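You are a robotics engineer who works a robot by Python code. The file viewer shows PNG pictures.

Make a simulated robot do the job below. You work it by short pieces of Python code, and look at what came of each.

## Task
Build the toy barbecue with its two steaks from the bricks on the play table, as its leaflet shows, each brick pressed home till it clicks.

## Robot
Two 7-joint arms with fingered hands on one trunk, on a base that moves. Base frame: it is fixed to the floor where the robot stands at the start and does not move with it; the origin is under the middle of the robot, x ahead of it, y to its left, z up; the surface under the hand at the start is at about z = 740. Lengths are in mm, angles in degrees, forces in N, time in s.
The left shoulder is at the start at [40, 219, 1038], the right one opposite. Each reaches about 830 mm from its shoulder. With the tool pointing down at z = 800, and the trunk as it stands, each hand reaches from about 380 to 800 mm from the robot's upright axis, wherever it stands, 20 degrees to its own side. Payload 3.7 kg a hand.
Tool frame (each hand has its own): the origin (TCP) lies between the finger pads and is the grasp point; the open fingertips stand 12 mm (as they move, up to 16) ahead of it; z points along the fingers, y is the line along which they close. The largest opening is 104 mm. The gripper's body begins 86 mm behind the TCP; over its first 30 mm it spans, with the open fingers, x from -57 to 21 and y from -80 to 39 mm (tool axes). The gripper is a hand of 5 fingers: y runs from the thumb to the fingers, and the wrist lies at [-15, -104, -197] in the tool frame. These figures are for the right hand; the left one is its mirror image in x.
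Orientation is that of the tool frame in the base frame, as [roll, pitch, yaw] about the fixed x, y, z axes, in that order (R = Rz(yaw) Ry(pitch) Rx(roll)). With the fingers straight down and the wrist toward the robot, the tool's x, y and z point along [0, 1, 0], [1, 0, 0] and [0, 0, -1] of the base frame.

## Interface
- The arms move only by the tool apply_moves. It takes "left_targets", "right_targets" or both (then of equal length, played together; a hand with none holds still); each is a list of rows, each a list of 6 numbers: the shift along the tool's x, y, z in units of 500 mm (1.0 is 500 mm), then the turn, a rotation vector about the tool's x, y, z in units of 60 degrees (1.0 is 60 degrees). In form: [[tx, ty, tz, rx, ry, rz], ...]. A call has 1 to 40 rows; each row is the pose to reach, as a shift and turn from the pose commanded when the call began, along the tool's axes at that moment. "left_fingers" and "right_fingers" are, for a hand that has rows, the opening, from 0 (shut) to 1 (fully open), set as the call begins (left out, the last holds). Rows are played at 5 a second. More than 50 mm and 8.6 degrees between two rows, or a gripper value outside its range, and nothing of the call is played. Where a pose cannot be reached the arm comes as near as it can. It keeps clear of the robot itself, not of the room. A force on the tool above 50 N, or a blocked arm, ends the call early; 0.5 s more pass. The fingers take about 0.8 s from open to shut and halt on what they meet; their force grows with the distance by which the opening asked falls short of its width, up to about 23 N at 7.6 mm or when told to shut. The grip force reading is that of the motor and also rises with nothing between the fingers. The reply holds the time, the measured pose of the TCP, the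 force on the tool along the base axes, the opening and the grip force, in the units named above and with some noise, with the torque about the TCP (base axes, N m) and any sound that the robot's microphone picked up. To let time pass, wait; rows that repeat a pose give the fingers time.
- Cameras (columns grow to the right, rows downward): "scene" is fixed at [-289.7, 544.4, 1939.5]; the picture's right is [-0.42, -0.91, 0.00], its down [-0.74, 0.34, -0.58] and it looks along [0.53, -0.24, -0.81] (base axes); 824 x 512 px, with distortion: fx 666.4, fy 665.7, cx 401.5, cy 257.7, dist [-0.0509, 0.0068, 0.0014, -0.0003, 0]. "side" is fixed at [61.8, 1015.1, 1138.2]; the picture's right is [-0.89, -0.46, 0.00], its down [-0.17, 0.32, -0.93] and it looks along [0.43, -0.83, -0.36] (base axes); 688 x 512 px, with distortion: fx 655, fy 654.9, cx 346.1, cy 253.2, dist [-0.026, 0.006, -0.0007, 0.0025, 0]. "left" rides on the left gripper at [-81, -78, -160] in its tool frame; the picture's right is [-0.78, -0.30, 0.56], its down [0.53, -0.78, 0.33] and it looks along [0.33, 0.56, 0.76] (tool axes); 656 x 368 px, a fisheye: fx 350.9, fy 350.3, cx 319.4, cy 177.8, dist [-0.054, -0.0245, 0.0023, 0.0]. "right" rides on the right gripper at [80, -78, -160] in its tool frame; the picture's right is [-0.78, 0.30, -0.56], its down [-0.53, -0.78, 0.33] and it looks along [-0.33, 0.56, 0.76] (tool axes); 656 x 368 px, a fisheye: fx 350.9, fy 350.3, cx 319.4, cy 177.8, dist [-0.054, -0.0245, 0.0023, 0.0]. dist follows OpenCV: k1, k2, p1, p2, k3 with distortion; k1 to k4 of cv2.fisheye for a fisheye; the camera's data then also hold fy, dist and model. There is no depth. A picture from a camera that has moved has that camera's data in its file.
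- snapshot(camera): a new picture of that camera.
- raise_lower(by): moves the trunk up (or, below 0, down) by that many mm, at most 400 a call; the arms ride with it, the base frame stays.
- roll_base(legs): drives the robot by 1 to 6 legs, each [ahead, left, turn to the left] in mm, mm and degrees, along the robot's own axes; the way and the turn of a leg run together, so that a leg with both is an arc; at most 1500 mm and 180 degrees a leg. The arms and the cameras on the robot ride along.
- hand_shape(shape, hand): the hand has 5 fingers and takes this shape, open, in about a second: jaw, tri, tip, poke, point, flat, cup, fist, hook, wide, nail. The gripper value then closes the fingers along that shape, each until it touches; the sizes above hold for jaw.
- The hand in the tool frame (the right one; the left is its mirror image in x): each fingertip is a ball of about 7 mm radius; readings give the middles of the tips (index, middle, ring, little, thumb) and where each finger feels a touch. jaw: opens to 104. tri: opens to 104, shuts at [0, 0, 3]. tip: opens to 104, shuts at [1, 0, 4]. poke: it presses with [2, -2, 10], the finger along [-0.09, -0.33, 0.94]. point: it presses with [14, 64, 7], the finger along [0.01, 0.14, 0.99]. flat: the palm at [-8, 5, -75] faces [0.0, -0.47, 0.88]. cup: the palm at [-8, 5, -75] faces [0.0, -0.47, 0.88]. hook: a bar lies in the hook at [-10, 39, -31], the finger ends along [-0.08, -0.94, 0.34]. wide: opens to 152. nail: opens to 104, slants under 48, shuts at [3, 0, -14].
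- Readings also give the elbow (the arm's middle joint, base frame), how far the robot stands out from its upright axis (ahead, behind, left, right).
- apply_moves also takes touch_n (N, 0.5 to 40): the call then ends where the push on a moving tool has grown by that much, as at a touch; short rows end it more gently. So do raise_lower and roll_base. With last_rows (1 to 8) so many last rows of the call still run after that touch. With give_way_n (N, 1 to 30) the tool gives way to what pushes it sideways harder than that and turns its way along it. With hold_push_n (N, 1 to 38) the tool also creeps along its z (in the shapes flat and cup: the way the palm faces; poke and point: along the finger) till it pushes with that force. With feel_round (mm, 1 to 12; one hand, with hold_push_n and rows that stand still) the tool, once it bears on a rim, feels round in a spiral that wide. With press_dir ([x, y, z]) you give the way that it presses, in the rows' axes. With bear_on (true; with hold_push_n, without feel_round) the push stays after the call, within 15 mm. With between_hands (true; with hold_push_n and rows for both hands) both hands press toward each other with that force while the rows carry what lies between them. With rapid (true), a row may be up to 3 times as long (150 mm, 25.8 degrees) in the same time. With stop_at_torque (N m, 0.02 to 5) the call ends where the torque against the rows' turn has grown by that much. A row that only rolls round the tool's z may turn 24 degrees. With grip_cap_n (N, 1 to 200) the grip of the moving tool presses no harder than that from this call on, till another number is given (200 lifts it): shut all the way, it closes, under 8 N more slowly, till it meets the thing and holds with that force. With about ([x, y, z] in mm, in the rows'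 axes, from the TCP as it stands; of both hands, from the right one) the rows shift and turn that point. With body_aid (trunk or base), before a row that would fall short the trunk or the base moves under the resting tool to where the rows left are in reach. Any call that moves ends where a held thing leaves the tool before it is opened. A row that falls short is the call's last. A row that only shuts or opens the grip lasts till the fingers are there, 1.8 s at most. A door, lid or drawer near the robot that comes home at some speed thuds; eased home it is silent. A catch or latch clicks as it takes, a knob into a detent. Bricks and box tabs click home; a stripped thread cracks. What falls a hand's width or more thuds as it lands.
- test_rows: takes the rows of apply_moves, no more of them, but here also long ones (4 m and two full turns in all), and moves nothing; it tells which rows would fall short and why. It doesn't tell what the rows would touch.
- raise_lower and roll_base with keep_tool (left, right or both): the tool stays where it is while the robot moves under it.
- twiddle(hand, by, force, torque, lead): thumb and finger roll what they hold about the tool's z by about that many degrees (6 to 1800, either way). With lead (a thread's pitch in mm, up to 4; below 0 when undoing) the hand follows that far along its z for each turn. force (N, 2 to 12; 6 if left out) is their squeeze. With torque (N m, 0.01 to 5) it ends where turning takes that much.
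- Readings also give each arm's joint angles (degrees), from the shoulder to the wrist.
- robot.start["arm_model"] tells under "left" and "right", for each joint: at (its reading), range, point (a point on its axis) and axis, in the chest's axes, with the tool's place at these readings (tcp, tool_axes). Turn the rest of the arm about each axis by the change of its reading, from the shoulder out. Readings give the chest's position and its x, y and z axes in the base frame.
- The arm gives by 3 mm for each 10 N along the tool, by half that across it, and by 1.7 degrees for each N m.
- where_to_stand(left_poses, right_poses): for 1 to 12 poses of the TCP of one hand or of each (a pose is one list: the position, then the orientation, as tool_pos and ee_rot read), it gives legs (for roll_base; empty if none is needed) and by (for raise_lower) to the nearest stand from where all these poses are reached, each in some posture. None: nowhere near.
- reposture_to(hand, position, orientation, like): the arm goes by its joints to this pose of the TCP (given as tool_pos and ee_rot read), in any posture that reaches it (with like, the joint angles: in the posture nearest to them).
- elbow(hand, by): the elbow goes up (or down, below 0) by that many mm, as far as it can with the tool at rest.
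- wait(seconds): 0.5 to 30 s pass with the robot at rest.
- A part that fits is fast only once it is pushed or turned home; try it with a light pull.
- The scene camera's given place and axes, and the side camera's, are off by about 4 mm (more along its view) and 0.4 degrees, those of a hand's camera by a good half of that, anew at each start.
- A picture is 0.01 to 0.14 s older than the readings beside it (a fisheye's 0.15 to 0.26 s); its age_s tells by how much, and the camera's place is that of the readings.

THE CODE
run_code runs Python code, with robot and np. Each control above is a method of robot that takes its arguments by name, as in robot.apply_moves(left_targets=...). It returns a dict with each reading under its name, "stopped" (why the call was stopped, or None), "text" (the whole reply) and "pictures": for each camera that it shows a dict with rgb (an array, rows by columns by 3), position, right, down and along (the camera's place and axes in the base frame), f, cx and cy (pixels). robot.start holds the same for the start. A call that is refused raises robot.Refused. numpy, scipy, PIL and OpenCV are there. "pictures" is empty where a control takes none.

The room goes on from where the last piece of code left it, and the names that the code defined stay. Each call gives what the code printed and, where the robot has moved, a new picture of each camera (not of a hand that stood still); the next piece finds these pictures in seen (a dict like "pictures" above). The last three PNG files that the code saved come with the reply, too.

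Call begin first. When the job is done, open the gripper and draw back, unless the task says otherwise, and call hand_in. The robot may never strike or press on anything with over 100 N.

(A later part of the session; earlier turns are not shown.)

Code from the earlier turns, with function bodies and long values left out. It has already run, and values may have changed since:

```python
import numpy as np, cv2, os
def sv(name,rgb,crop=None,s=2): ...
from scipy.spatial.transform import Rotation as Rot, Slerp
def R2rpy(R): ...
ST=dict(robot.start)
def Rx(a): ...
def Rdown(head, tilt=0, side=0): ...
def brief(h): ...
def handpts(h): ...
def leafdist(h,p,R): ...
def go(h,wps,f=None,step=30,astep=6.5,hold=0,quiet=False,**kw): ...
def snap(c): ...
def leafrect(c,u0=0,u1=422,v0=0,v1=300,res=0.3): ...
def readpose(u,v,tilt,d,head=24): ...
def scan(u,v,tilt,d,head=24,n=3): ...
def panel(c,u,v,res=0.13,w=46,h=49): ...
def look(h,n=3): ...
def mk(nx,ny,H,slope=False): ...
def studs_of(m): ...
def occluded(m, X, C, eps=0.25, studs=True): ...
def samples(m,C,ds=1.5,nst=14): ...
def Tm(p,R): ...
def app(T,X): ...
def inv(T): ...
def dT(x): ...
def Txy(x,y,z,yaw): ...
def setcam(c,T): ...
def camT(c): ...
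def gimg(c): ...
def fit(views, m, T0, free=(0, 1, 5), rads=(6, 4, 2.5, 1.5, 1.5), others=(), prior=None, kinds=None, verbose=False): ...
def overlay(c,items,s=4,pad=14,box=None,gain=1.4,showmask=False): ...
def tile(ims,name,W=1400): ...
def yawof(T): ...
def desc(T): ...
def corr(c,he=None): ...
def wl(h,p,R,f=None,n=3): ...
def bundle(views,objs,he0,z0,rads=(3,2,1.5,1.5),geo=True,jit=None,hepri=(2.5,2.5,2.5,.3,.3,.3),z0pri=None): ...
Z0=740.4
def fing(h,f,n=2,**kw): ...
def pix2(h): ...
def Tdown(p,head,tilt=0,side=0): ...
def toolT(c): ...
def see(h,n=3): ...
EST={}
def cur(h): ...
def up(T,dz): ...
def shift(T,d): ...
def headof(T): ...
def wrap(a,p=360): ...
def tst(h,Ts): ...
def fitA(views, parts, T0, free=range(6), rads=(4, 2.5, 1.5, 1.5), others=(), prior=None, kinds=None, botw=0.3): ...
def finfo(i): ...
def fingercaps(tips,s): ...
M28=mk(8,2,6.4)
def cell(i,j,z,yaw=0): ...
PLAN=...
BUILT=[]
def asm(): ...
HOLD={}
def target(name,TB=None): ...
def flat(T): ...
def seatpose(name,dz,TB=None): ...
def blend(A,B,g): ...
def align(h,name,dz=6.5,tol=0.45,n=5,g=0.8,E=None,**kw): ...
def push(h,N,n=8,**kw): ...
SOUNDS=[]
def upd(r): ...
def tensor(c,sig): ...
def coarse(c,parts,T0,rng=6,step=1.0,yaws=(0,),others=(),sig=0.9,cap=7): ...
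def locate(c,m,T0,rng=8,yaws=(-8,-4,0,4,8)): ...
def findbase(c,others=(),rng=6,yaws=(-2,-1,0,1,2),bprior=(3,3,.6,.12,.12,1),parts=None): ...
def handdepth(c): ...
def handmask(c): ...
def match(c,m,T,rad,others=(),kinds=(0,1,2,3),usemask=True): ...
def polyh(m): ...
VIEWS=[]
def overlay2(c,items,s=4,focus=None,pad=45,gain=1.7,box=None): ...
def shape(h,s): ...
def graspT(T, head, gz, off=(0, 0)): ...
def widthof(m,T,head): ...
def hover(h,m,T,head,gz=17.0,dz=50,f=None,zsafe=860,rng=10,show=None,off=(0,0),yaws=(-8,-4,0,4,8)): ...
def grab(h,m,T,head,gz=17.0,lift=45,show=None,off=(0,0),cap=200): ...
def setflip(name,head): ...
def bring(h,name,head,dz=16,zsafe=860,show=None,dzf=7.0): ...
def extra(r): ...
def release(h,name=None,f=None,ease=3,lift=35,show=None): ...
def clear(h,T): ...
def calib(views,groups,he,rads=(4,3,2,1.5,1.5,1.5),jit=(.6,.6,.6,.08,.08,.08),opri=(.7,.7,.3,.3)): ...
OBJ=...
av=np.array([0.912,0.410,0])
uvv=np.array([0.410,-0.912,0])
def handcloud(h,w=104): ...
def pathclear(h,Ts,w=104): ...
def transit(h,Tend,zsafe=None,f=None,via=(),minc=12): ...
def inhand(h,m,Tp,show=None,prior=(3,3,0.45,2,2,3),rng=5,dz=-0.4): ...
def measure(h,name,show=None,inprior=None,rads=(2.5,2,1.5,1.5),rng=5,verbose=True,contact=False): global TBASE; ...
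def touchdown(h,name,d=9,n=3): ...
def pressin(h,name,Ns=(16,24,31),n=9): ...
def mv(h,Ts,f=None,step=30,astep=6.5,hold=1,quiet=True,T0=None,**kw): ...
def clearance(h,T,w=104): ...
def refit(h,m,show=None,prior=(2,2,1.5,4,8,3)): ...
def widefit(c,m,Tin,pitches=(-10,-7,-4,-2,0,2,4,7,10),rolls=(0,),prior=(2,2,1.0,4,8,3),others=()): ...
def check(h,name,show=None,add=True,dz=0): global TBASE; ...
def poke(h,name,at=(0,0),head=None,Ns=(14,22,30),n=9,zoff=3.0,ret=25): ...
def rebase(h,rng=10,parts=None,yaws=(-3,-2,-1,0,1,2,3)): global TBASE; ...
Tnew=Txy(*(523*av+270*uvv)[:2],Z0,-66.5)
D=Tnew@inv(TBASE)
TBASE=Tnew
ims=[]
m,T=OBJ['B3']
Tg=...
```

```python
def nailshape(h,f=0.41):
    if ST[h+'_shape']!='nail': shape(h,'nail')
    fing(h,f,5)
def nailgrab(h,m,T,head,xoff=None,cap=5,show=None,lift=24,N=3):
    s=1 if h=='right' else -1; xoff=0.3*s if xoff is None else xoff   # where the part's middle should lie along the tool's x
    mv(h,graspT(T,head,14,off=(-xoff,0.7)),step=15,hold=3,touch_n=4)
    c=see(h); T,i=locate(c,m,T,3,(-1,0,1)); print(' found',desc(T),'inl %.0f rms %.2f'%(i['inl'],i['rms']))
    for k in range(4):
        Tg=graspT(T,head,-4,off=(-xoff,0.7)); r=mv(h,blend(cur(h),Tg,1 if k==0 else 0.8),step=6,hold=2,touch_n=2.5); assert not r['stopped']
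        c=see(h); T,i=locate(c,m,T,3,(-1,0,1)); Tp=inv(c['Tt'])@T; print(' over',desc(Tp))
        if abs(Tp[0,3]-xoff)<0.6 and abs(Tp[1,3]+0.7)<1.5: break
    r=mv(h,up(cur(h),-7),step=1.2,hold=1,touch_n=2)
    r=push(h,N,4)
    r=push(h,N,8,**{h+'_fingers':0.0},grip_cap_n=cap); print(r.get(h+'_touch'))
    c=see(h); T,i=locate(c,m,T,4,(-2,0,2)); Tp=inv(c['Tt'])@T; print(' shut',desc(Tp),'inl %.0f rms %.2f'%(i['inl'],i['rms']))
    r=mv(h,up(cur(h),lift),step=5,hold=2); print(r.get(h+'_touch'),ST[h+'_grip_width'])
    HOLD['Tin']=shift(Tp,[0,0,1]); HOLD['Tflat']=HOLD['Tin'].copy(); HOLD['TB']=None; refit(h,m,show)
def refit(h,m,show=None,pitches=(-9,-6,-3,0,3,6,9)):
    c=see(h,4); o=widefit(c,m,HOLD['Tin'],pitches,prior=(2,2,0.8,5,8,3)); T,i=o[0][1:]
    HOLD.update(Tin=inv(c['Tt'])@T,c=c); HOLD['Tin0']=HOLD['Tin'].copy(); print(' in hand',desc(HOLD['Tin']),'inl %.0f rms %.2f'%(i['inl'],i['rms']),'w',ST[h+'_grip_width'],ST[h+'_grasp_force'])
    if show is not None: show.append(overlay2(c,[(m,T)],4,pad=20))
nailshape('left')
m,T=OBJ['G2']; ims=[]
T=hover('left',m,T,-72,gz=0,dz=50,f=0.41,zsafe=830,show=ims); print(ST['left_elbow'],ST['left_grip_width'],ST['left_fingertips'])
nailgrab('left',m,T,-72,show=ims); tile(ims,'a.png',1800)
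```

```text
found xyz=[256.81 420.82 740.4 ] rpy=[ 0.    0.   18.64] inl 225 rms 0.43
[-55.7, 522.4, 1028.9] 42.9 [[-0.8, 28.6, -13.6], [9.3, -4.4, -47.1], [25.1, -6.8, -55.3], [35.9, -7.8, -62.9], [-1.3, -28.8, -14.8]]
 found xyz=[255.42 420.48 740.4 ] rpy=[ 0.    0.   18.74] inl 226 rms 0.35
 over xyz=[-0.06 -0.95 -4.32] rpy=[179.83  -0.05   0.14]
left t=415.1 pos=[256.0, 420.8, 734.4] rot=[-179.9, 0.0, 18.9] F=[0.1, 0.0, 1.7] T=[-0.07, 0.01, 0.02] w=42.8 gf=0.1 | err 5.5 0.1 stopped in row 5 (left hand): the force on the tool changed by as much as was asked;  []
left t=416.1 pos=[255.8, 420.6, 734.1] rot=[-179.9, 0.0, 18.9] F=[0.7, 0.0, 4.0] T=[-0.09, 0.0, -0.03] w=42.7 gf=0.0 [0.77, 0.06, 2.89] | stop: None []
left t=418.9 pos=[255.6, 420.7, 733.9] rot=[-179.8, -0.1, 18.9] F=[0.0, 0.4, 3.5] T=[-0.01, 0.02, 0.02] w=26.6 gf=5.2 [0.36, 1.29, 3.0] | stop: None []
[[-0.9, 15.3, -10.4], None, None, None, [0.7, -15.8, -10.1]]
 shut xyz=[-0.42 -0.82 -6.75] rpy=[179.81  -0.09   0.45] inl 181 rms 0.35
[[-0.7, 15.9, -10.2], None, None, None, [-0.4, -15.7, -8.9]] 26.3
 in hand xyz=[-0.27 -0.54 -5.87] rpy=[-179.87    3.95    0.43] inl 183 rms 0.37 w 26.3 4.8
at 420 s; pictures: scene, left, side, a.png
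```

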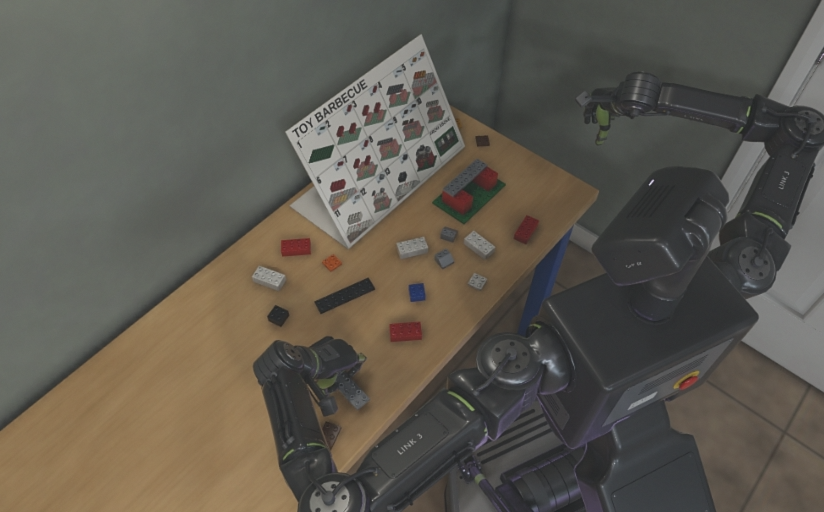

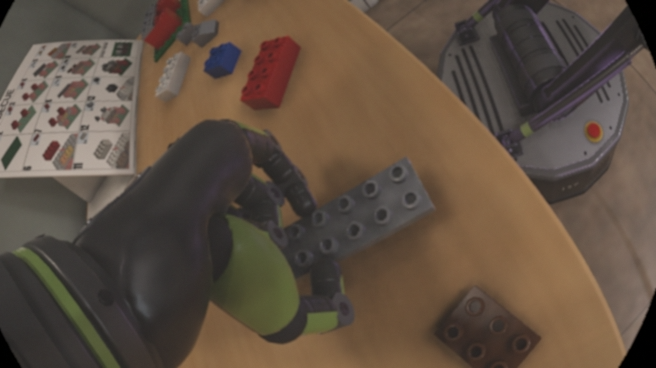

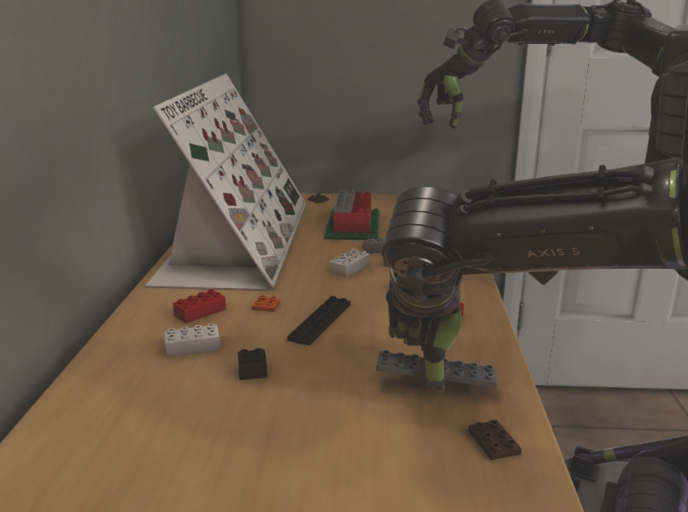

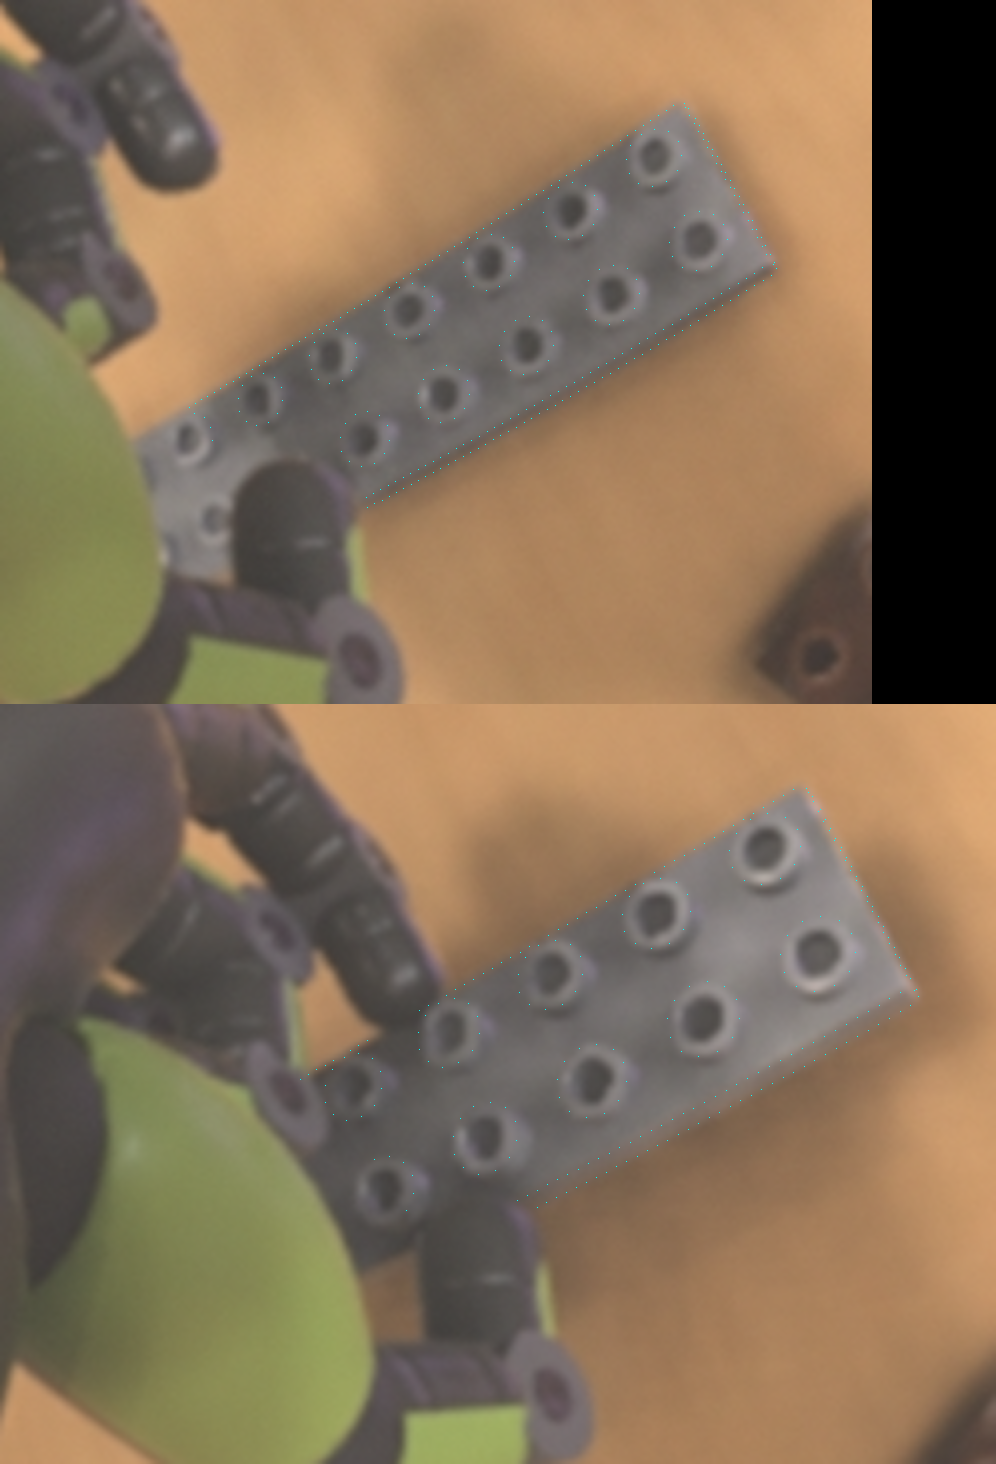

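```python
def measureP(h,name,show=None,pitches=(-6,-3,0,3,6),rng=5,zp=0.5):
    global TBASE
    c=see(h,4); m=PLAN[name][0]
    o=widefit(c,m,HOLD['Tin'],pitches,prior=(2,2,zp,4,8,3)); Th,i=o[0][1:]
    TB,j=findbase(c,[(dict(m,grow=1),Th)],rng=rng,yaws=(-1,0,1))
    HOLD.update(Tin=inv(c['Tt'])@Th,TB=TB,c=c,Th=Th); VIEWS.append((name,c,Th,TB))
    if j['rms']<0.56: TBASE=Txy(TB[0,3],TB[1,3],Z0,yawof(TB))
    E=inv(TB@PLAN[name][1])@Th@dT(np.array([0,0,0,0,0,-HOLD['flip']]))
    print(' part vs seat',E[:3,3],R2rpy(E[:3,:3]),'| in',HOLD['Tin'][:3,3],R2rpy(HOLD['Tin'][:3,:3])[:2],'inl %.0f rms %.2f'%(i['inl'],i['rms']),'| base',TB[:3,3],'%.2f inl %.0f rms %.2f'%(yawof(TB),j['inl'],j['rms']))
    if show is not None: show.append(overlay2(c,[(m,Th)]+[(a,TB@b) for a,b in asm()],s=4,pad=25))
    return E
def wantE(dz,roll=0,dy=0,dx=0):
    # pose against the seat: front lower edge dz up, back edge raised by roll
    return Txy(dx,-16+dy,dz,0)@Tm([0,0,0],Rx(roll))@Txy(0,16,0,0)
def poseE(name,E,TB=None):
    TB=(HOLD['TB'] if HOLD.get('TB') is not None else TBASE) if TB is None else TB
    return TB@PLAN[name][1]@E@dT(np.array([0,0,0,0,0,HOLD['flip']]))@inv(HOLD['Tin'])
def alignP(h,name,Ew,E,tol=0.45,n=5,g=0.8,**kw):
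    for k in range(n):
        D=inv(Ew)@E; a=R2rpy(D[:3,:3])
        if np.hypot(*D[:2,3])<tol and abs(a[2])<0.4 and abs(a[0])<1.5 and abs(a[1])<1.0 and abs(D[2,3])<1.2: break
        far=np.linalg.norm(D[:3,3])>3
        r=mv(h,blend(cur(h),poseE(name,Ew),1 if far else g),step=4,astep=2,hold=3)
        E=measureP(h,name,**kw)
    return E
m=M28
mv('left',up(cur('left'),45),step=10,hold=1)
Tf=HOLD['Tin'].copy(); HOLD['Tin']=HOLD['Tflat']; setflip('gF',23); Tt=poseE('gF',wantE(35),TBASE); HOLD['Tin']=Tf
Ts=[Tdown([400,330,810],-25),Tdown([480,170,820],15)]
print(tst('left',Ts+[Tt]),pathclear('left',Ts+[Tt],30))
mv('left',Ts,step=18,astep=4,hold=1); refit('left',m)
mv('left',Tt,step=14,astep=3,hold=3)
E=measureP('left','gF',rng=8)
```

```text
every row is in reach [110.42 283.7 ]
 in hand xyz=[ 0.62 -1.38 -5.  ] rpy=[176.57   9.86  -1.06] inl 173 rms 0.31 w 25.6 5.0
 part vs seat [-1.05  1.75 33.6 ] [ 1.22 10.67 -0.06] | in [ 0.68 -0.69 -5.  ] [178.63  10.85] inl 137 rms 0.35 | base [586.03 -34.19 739.79] -65.89 inl 297 rms 0.49
at 432 s; pictures: scene, left, side
```

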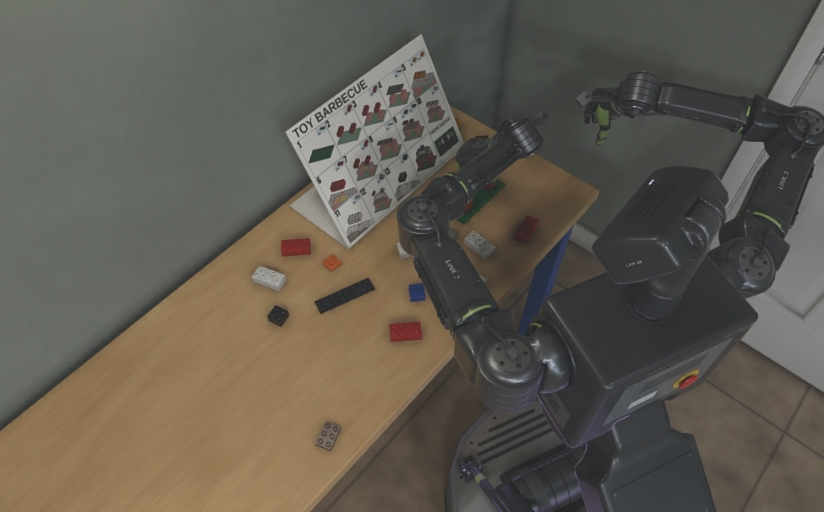

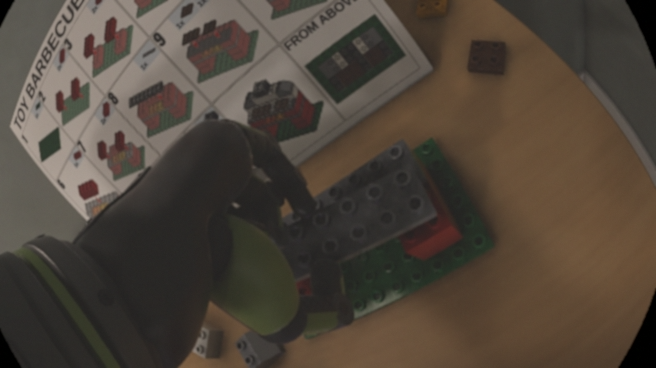

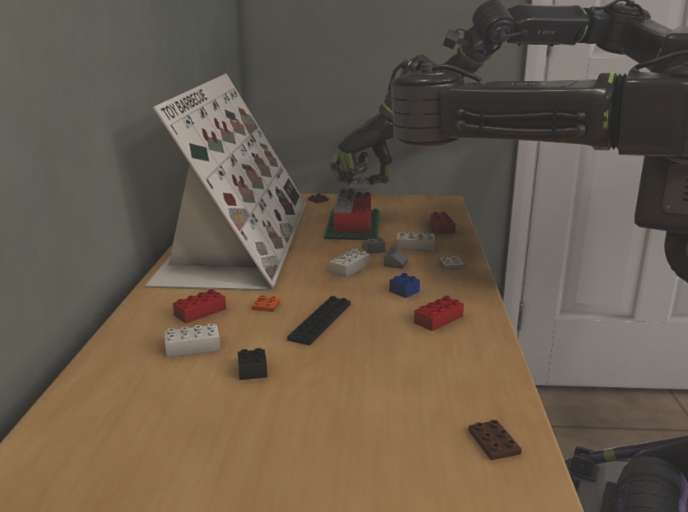

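```python
Ew=wantE(20,7,-0.3); Tt=poseE('gF',Ew); print(desc(Tt),tst('left',Tt))
mv('left',Tt,step=4,astep=2,hold=3); E=measureP('left','gF')
Ew=wantE(9,7,-0.3); print(Ew[:3,3]); E=alignP('left','gF',Ew,E)
c=HOLD['c']; tile([overlay2(c,[(m,HOLD['Th'])]+[(a,HOLD['TB']@b) for a,b in asm()],s=4,pad=25)],'a.png')
sv('b.png',np.clip(snap('side')['rgb']*1.8,0,255),(300,150,410,250),7)
```

```text
xyz=[572.81 -41.94 801.86] rpy=[174.31  10.74 113.03] every row is in reach
 part vs seat [-0.66 -0.1  21.61] [5.05 3.76 0.42] | in [ 1.27 -0.39 -5.05] [-179.47   14.23] inl 152 rms 0.28 | base [586.14 -33.18 740.33] -66.00 inl 269 rms 0.35
[ 0.   -0.42 10.95]
 part vs seat [ 0.82  0.01 11.01] [7.22 0.09 0.54] | in [ 1.3  -0.31 -4.97] [-179.57   14.61] inl 152 rms 0.24 | base [584.95 -32.5  740.67] -66.08 inl 256 rms 0.38
 part vs seat [-0.29 -0.23 10.86] [7.1  0.38 0.13] | in [ 1.32 -0.31 -4.98] [-179.52   14.82] inl 156 rms 0.26 | base [585.6  -33.29 740.47] -66.12 inl 274 rms 0.36
at 437 s; pictures: scene, left, side, a.png, b.png
```

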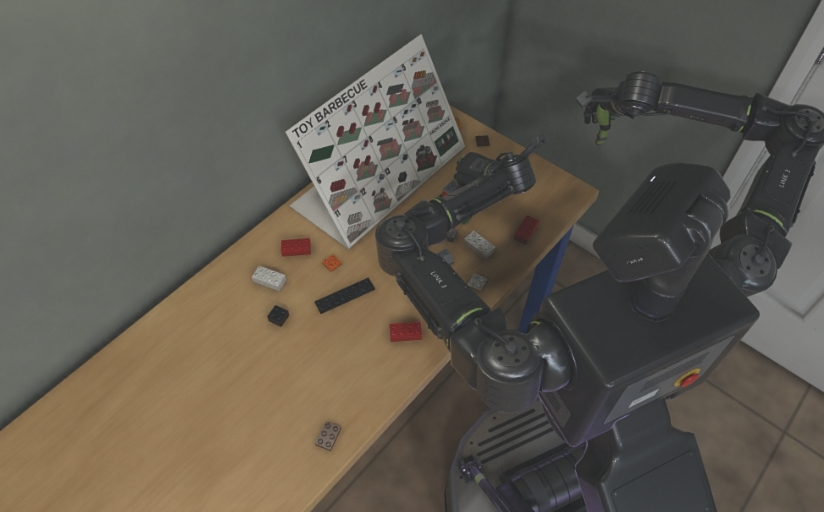

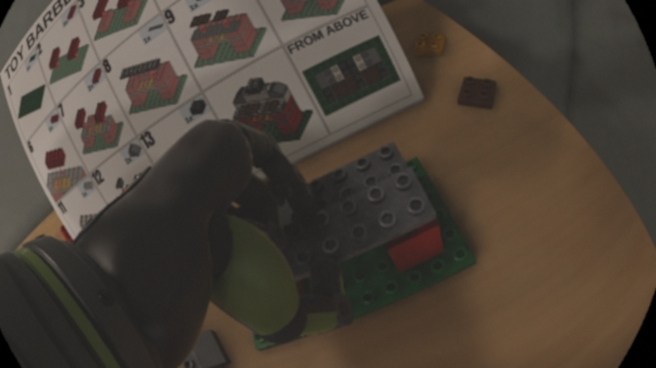

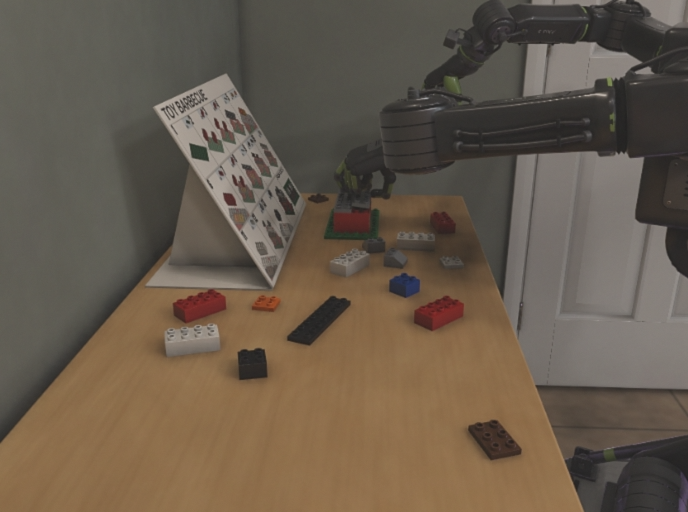

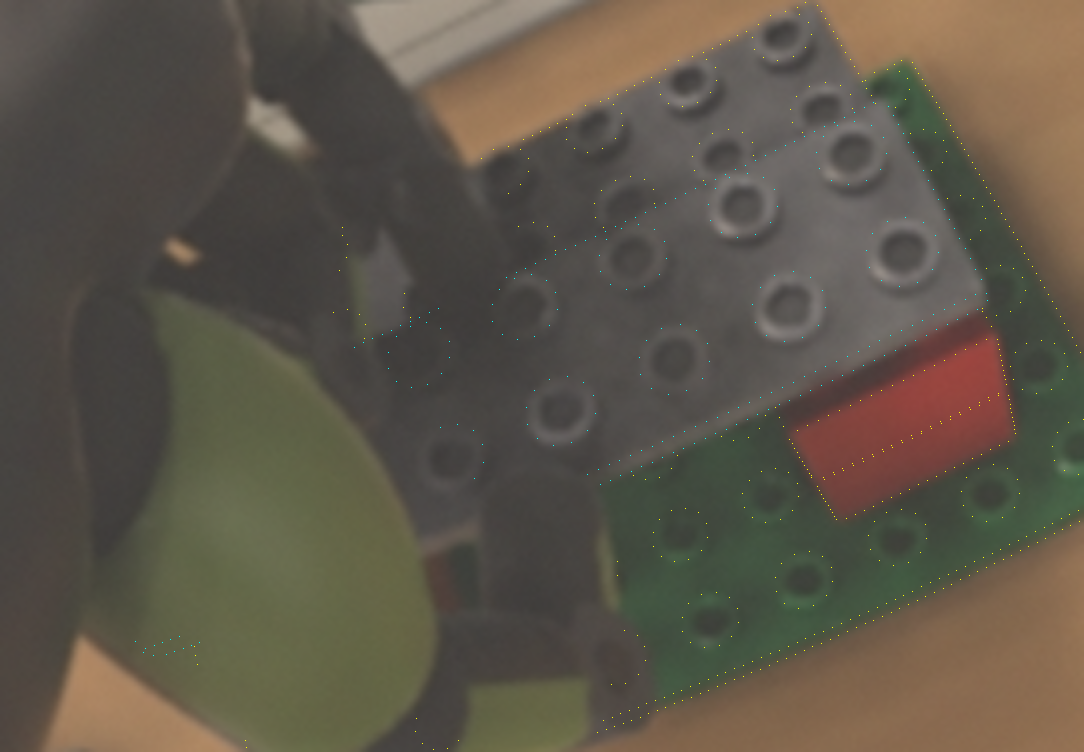

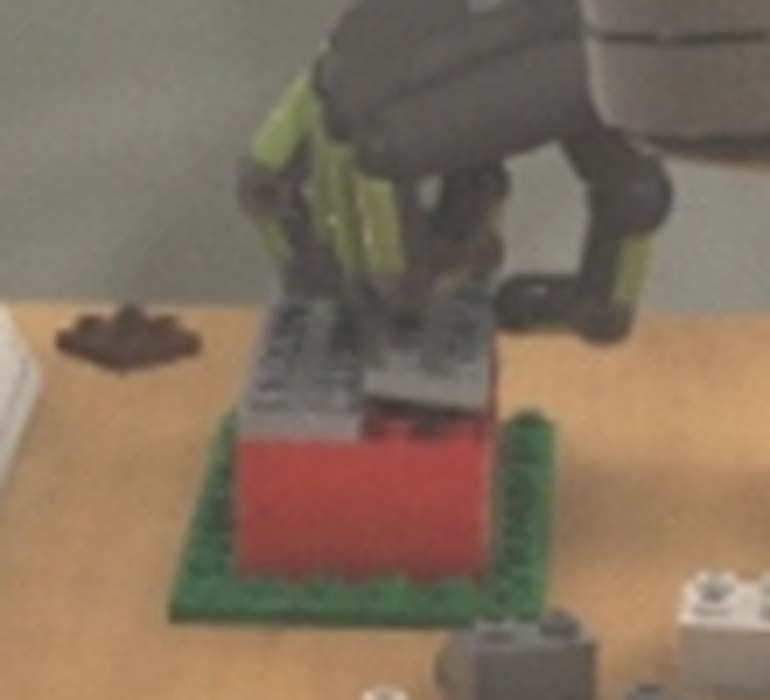

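```python
for dz in (6.0,4.0,2.5):
    r=mv('left',poseE('gF',wantE(dz,7,-0.3)),step=1,hold=2,touch_n=1.5); E=measureP('left','gF',pitches=(-3,0,3)); print(dz,r['left_ft_force'],r.get('left_mean force'),r.get('left_touch'))
    if r['stopped']: break
c=HOLD['c']; tile([overlay2(c,[(m,HOLD['Th'])]+[(a,HOLD['TB']@b) for a,b in asm()],s=4,pad=25)],'a.png')
sv('b.png',np.clip(snap('side')['rgb']*1.8,0,255),(310,170,400,250),8)
```

```text
part vs seat [ 0.18 -0.61  7.86] [8.34 0.19 0.44] | in [ 1.16 -1.08 -4.85] [178.98  15.09] inl 154 rms 0.28 | base [585.88 -34.19 739.97] -66.10 inl 274 rms 0.40
6.0 [0.3, 0.3, 0.4] [-0.03, -0.26, 0.04] [[1.3, 14.0, -9.4], None, None, None, [1.5, -16.8, -7.3]]
 part vs seat [ 0.08 -1.56  6.74] [ 9.01 -0.1   0.48] | in [ 1.03 -1.51 -4.65] [177.    15.28] inl 170 rms 0.23 | base [585.99 -33.29 740.29] -66.09 inl 275 rms 0.36
4.0 [0.4, 0.3, -0.5] [-0.2, 0.3, -0.29] [[1.3, 14.1, -8.3], None, None, None, [1.2, -16.7, -6.5]]
left t=439.9 pos=[572.7, -42.2, 786.5] rot=[174.7, 14.9, 111.7] F=[0.5, 0.2, 1.8] T=[-0.02, -0.03, 0.01] w=25.3 gf=5.0 | err 1.6 0.9 stopped in row 3 (left hand): the force on the tool changed by as much as was asked;  []
 part vs seat [ 0.   -0.19  4.85] [7.67 0.33 0.15] | in [ 1.19 -1.6  -4.48] [177.24  15.42] inl 164 rms 0.26 | base [585.45 -32.93 740.27] -65.95 inl 282 rms 0.35
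2.5 [0.5, 0.2, 1.8] None [[1.1, 13.7, -7.7], None, None, None, [1.4, -16.5, -7.4]]
at 440 s; pictures: scene, left, side, a.png, b.png
```

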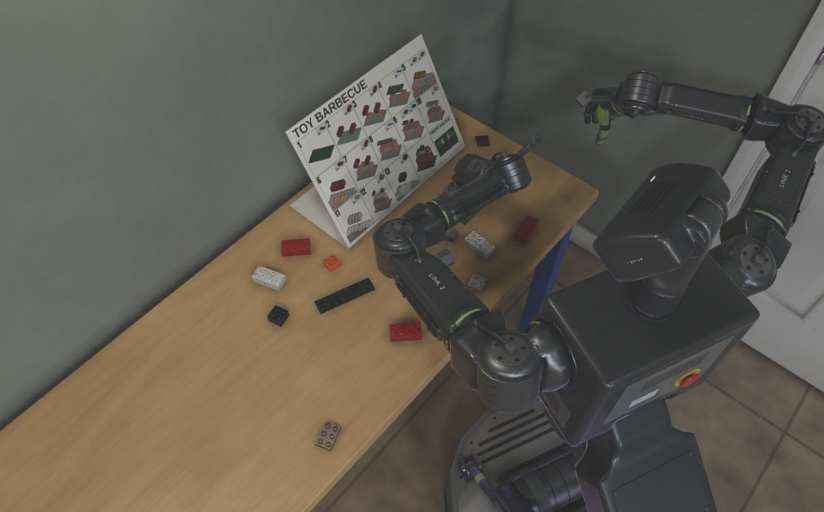

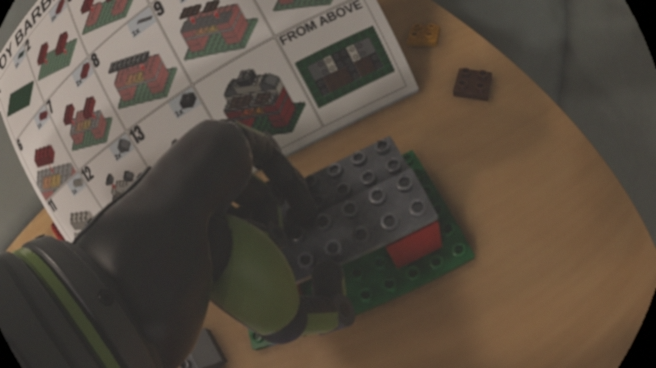

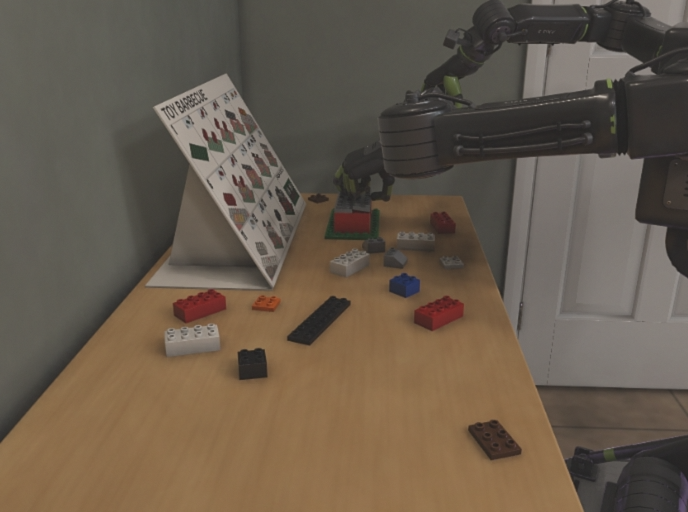

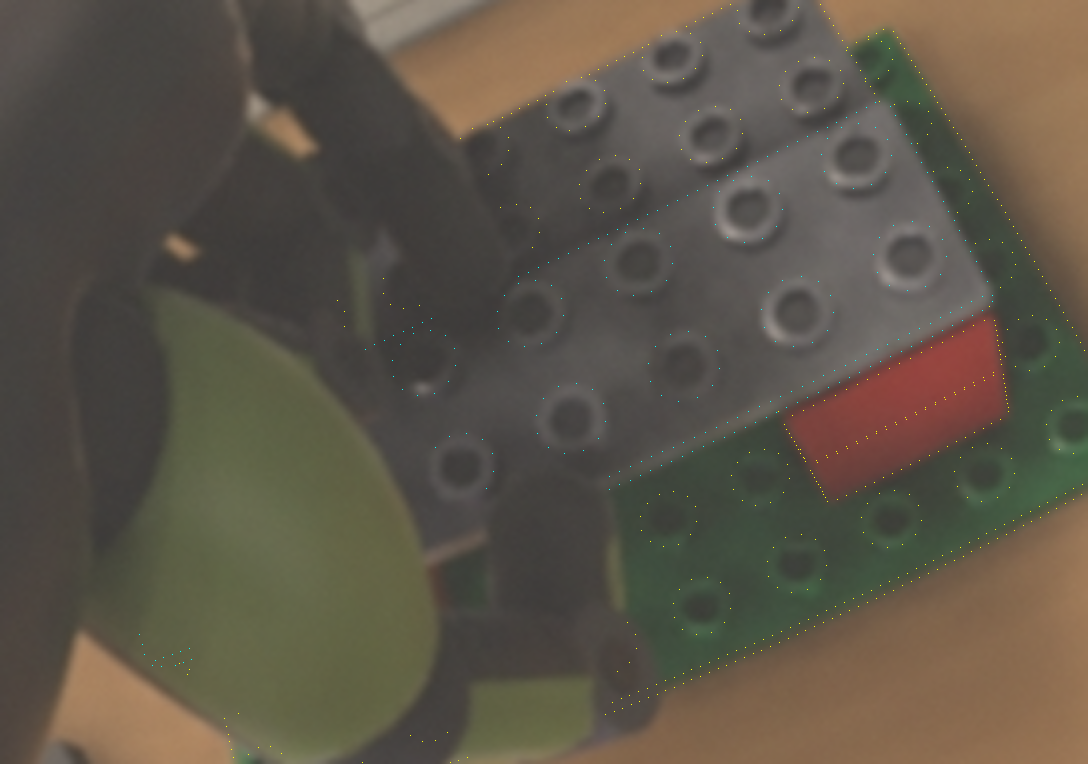

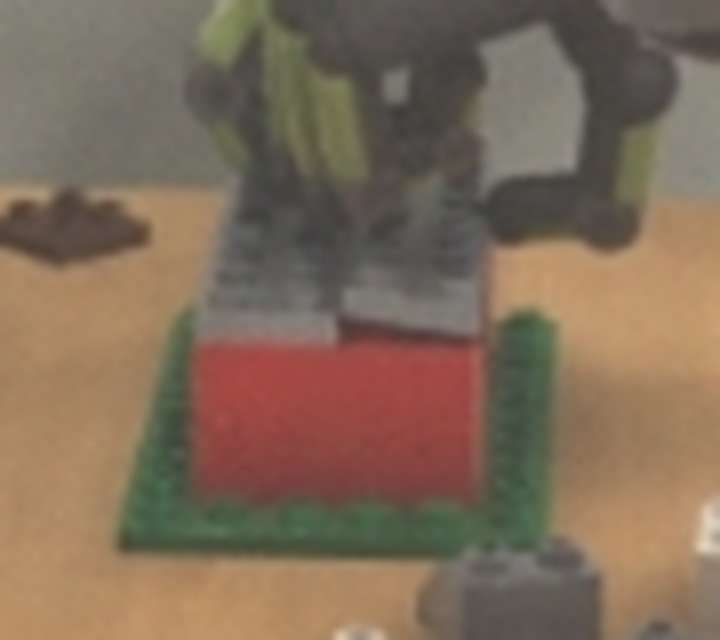

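```python
fing('left',0.36,3); print(brief('left')); EST['left']=pix2('left')
mv('left',up(cur('left'),30),step=5,hold=1)
T0=cur('left'); mv('left',Tdown(T0[:3,3]+[0,0,20]-20*uvv,24),hold=3)
ims=[]; E=check('left','gF',ims,add=False,dz=3); tile(ims,'a.png')
sv('b.png',np.clip(snap('side')['rgb']*1.8,0,255),(310,170,400,250),8)
```

```text
left t=441.6 pos=[572.9, -42.3, 786.5] rot=[175.2, 15.2, 112.0] F=[0.3, 0.6, 1.5] T=[0.0, 0.03, -0.02] w=40.5 gf=0.1
 CHECK gF [ 0.09 -0.49  5.08] [6.32 0.44 0.14] inl 249 rms 0.41 | base [584.64 -34.54 739.93] -66.03 inl 466 rms 0.43
at 444 s; pictures: scene, left, side, a.png, b.png
```

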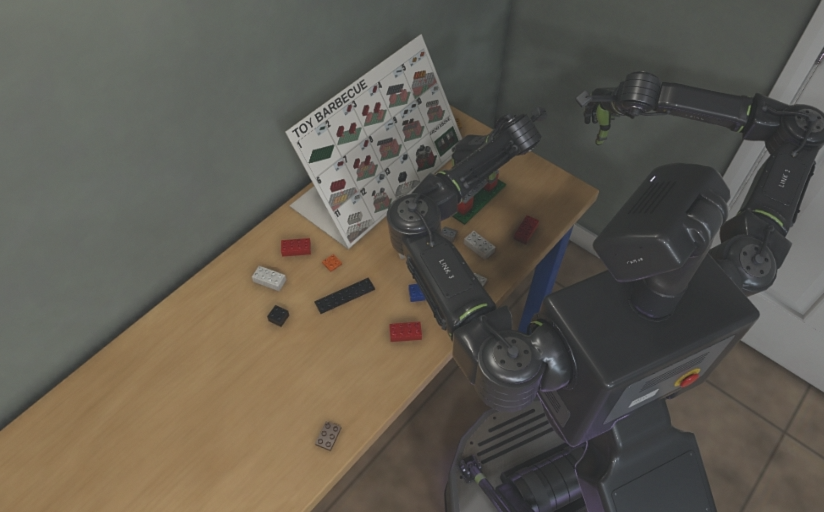

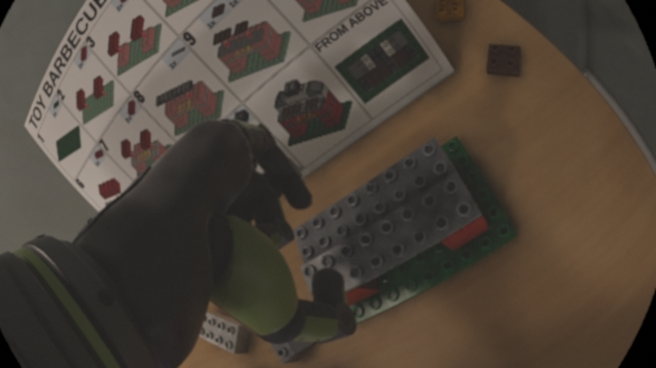

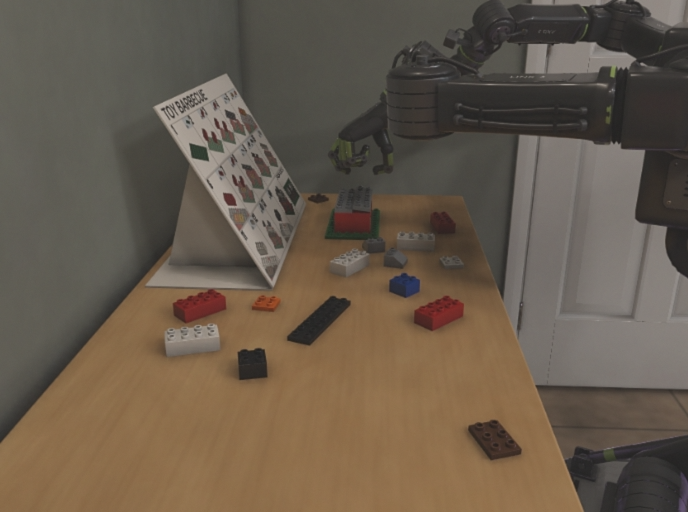

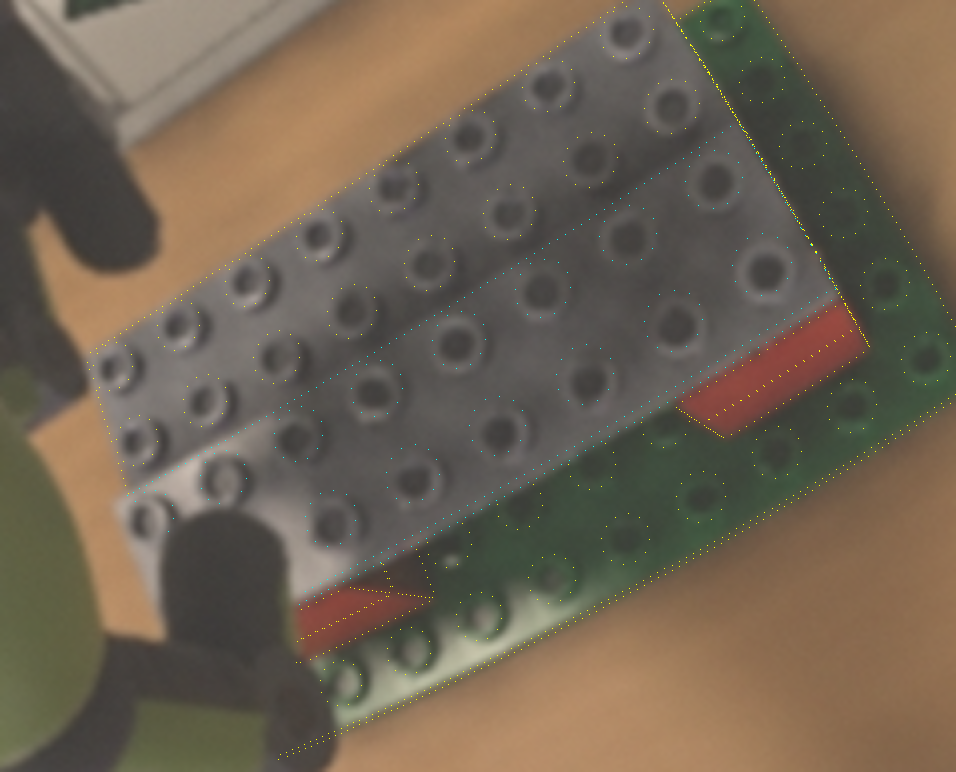

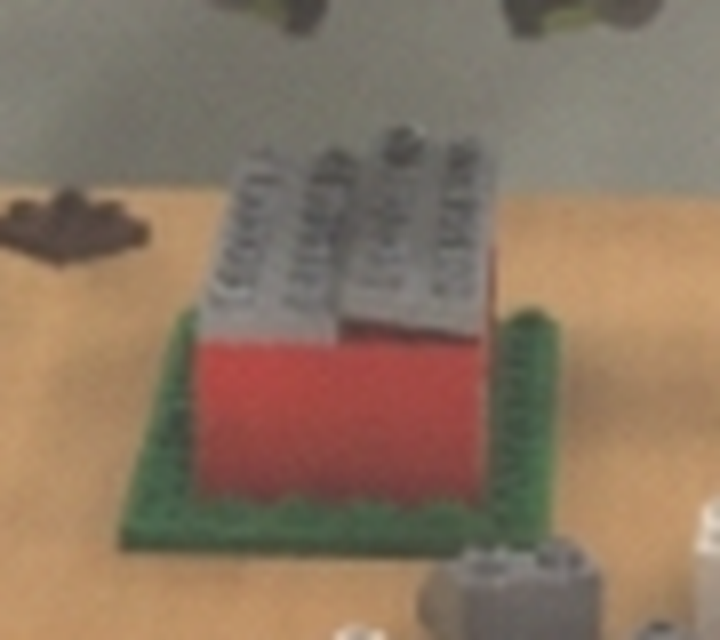

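```python
def pokeR(h,head):
    d=np.array([-0.09*(1 if h=='right' else -1),-0.33,0.94]); d/=np.linalg.norm(d); ax=np.cross(d,[0,0,1.]); 
    return Rdown(head)@Rot.from_rotvec(ax/np.linalg.norm(ax)*np.arccos(d[2])).as_matrix()
def pokeshape(h):
    shape(h,'poke'); upd(robot.wait(seconds=0.8))
def tipin(h,name):
    m,Tp=PLAN[name]; return app(inv(TBASE@Tp),app(pix2(h),np.array(ST[h+'_fingertips'][0])))-[0,0,m['H']]
def pokeon(h,name,at=(0,0),head=None,zoff=3.0):
    m,Tp=PLAN[name]; head=yawof(TBASE)+90 if head is None else head; R=pokeR(h,head); tip=np.array([2.2*(1 if h=='right' else -1),-0.3,2.6])
    def Tc(): return Tm(app(TBASE@Tp,[at[0],at[1],m['H']+zoff+7.5])-R@tip,R)
    mv(h,up(Tc(),10),step=20,hold=3); rebase(h,4,yaws=(-1,0,1))
    r=mv(h,[up(Tc(),4),up(Tc(),-7)],step=2,hold=1,touch_n=2.5); print('  tip',tipin(h,name),r.get(h+'_touch'))
def pokepush(h,name,Ns,n=8,**kw):
    k=len(SOUNDS)
    for N in Ns:
        r=push(h,N,n,**kw); print('  tip',tipin(h,name),ST[h+'_fingertips'][0])
        if any('click' in s for t,s in SOUNDS[k:]): return True
    return False
def pokeoff(h,ret=25):
    mv(h,up(cur(h),ret),step=8,hold=2)
pokeshape('left'); print(ST['left_fingertips'])
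pokeon('left','gF',zoff=5)
pokepush('left','gF',(4,8))
sv('b.png',np.clip(snap('side')['rgb']*1.8,0,255),(310,150,410,250),8)
```

```text
[[-2.0, 1.4, 3.1], [8.8, -3.8, -46.0], [25.2, -7.2, -54.8], [36.5, -8.8, -61.1], [-5.8, -2.8, -41.1]]
 base [584.74 -34.28 740.59] -65.87 inl 523 rms 0.43 A=519.2
left t=451.1 pos=[568.6, -39.5, 803.8] rot=[160.8, 5.4, 113.0] F=[0.3, 0.6, 1.3] T=[0.0, 0.02, -0.02] w=0.0 gf=0.0 | err 4.4 0.3 stopped in row 10 (left hand): the force on the tool changed by as much as was asked; []
  tip [ 0.81 -0.12  9.85] [[-2.6, -2.3, 6.7], None, None, None, None]
left t=453.1 pos=[569.0, -38.6, 803.9] rot=[160.5, 5.5, 113.0] F=[2.3, 0.0, 4.8] T=[0.02, -0.06, 0.0] w=0.0 gf=0.1 [0.64, -0.1, 3.68] | stop: None []
  tip [ 1.23  0.63 10.29] [-3.5, 0.0, 2.5]
left t=454.9 pos=[568.9, -39.1, 803.4] rot=[160.4, 5.5, 113.2] F=[2.0, 2.1, 7.2] T=[-0.01, 0.01, 0.03] w=0.0 gf=0.1 [1.99, 1.26, 7.09] | stop: None []
  tip [ 2.25 -6.49  9.66] [-4.2, -6.5, 0.4]
at 455 s; pictures: scene, left, side, b.png
```

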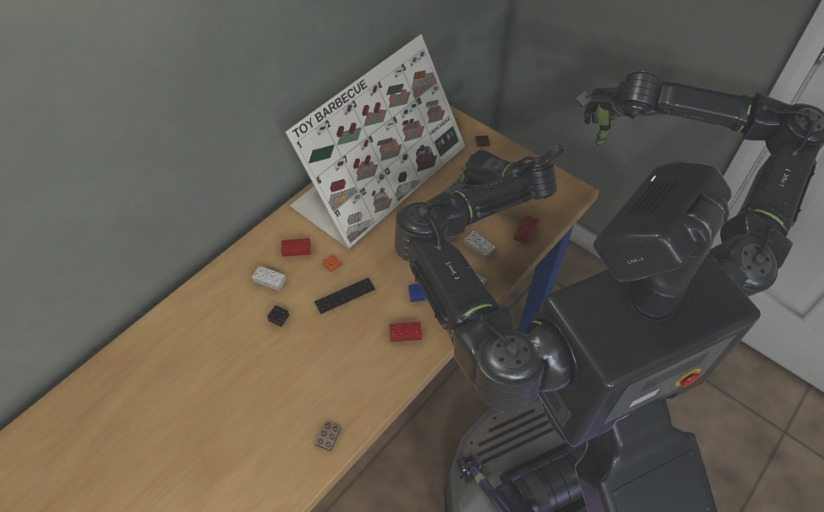

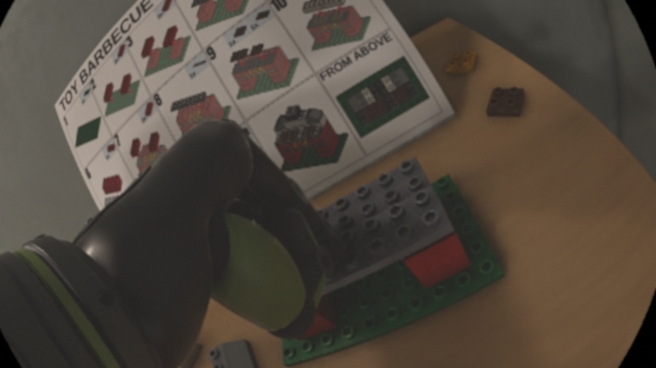

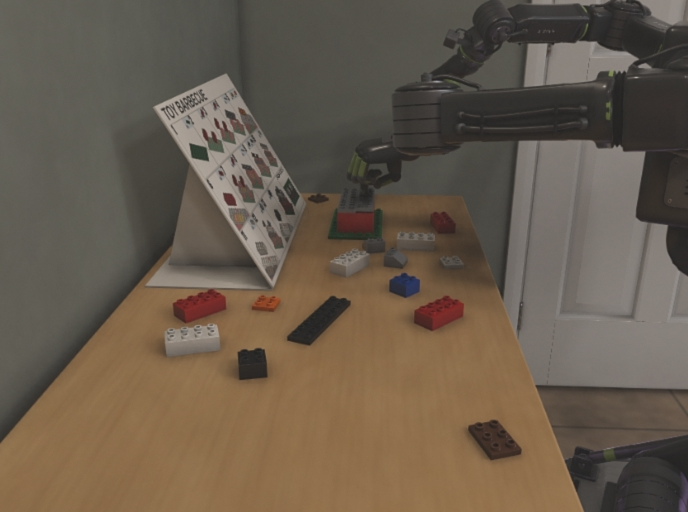

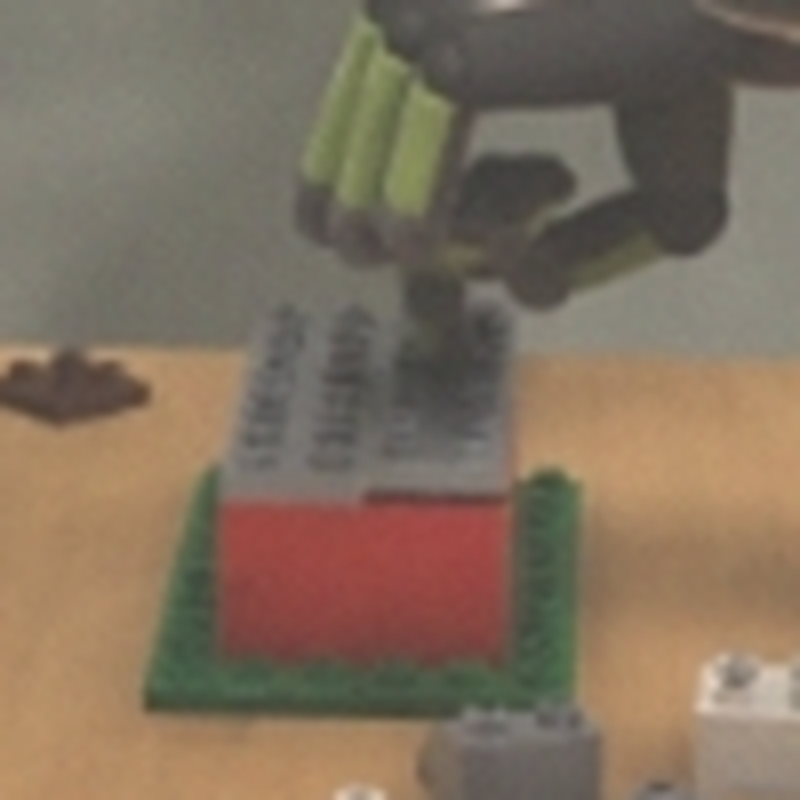

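```python
def pokeR(h,head,tilt=3): return Rdown(head,tilt)
def pokepush(h,name,Ns,n=8,**kw):
    k=len(SOUNDS); d=list(pix2(h)[:3,:3].T@[0,0,-1.])
    for N in Ns:
        r=push(h,N,n,press_dir=[float(v) for v in d],**kw); print('  tip',tipin(h,name),ST[h+'_fingertips'][0])
        if any('click' in s for t,s in SOUNDS[k:]): return True
    return False
pokeoff('left',18); rebase('left',10)
pokeon('left','gF',zoff=3)
ok=pokepush('left','gF',(16,25,31)); print(ok)
pokeoff('left',35); rebase('left',12)
```

```text
left t=456.1 pos=[568.8, -38.0, 816.2] rot=[160.8, 5.3, 113.1] F=[-0.1, -0.1, 0.9] T=[0.0, 0.01, -0.02] w=0.0 gf=0.1 | err 5.3 0.5  []
 base [577.75 -36.9  740.5 ] -65.63 inl 523 rms 0.41 A=511.8
 base [577.83 -37.95 740.29] -65.72 inl 394 rms 0.47 A=511.4
left t=459.6 pos=[562.6, -42.4, 804.9] rot=[176.7, -0.3, 114.5] F=[0.5, 0.7, -0.1] T=[0.01, 0.01, -0.02] w=0.0 gf=0.1 | err 7.2 0.4 stopped in row 8 (left hand): the force on the tool changed by as much as was asked;  []
  tip [ 0.09 -0.48 11.24] None
left t=461.4 pos=[565.5, -42.7, 802.7] rot=[176.2, 0.3, 114.4] F=[0.9, -0.2, 16.2] T=[-0.06, -0.07, -0.03] w=0.0 gf=0.0 [1.38, 0.37, 12.98] | stop: None []
  tip [1.57 2.69 8.5 ] [-2.3, -0.3, 2.6]
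left t=463.4 pos=[565.2, -43.1, 802.8] rot=[175.8, 0.5, 114.5] F=[-1.8, 2.5, 25.9] T=[-0.03, -0.17, 0.0] w=0.0 gf=0.1 [-1.36, 2.24, 23.81] | stop: None []
  tip [1.52 2.49 8.32] [-2.0, -0.1, 2.9]
  >> heard: click
left t=465.5 pos=[565.1, -41.6, 800.9] rot=[175.9, 0.7, 114.7] F=[0.9, 4.2, 29.3] T=[-0.12, -0.14, 0.02] w=0.0 gf=0.1 [-0.31, 2.83, 29.23] | stop: None []
  tip [1.34 0.49 6.86] [-3.2, -2.6, 2.3]
True
left t=467.3 pos=[562.4, -43.1, 818.0] rot=[177.0, -0.2, 114.5] F=[1.0, 0.6, 0.3] T=[0.0, 0.0, 0.02] w=0.0 gf=0.0 | err 18.2 1.4  []
 base [578.45 -37.15 741.04] -65.75 inl 429 rms 0.48 A=512.3
at 467 s; pictures: scene, left, side
```

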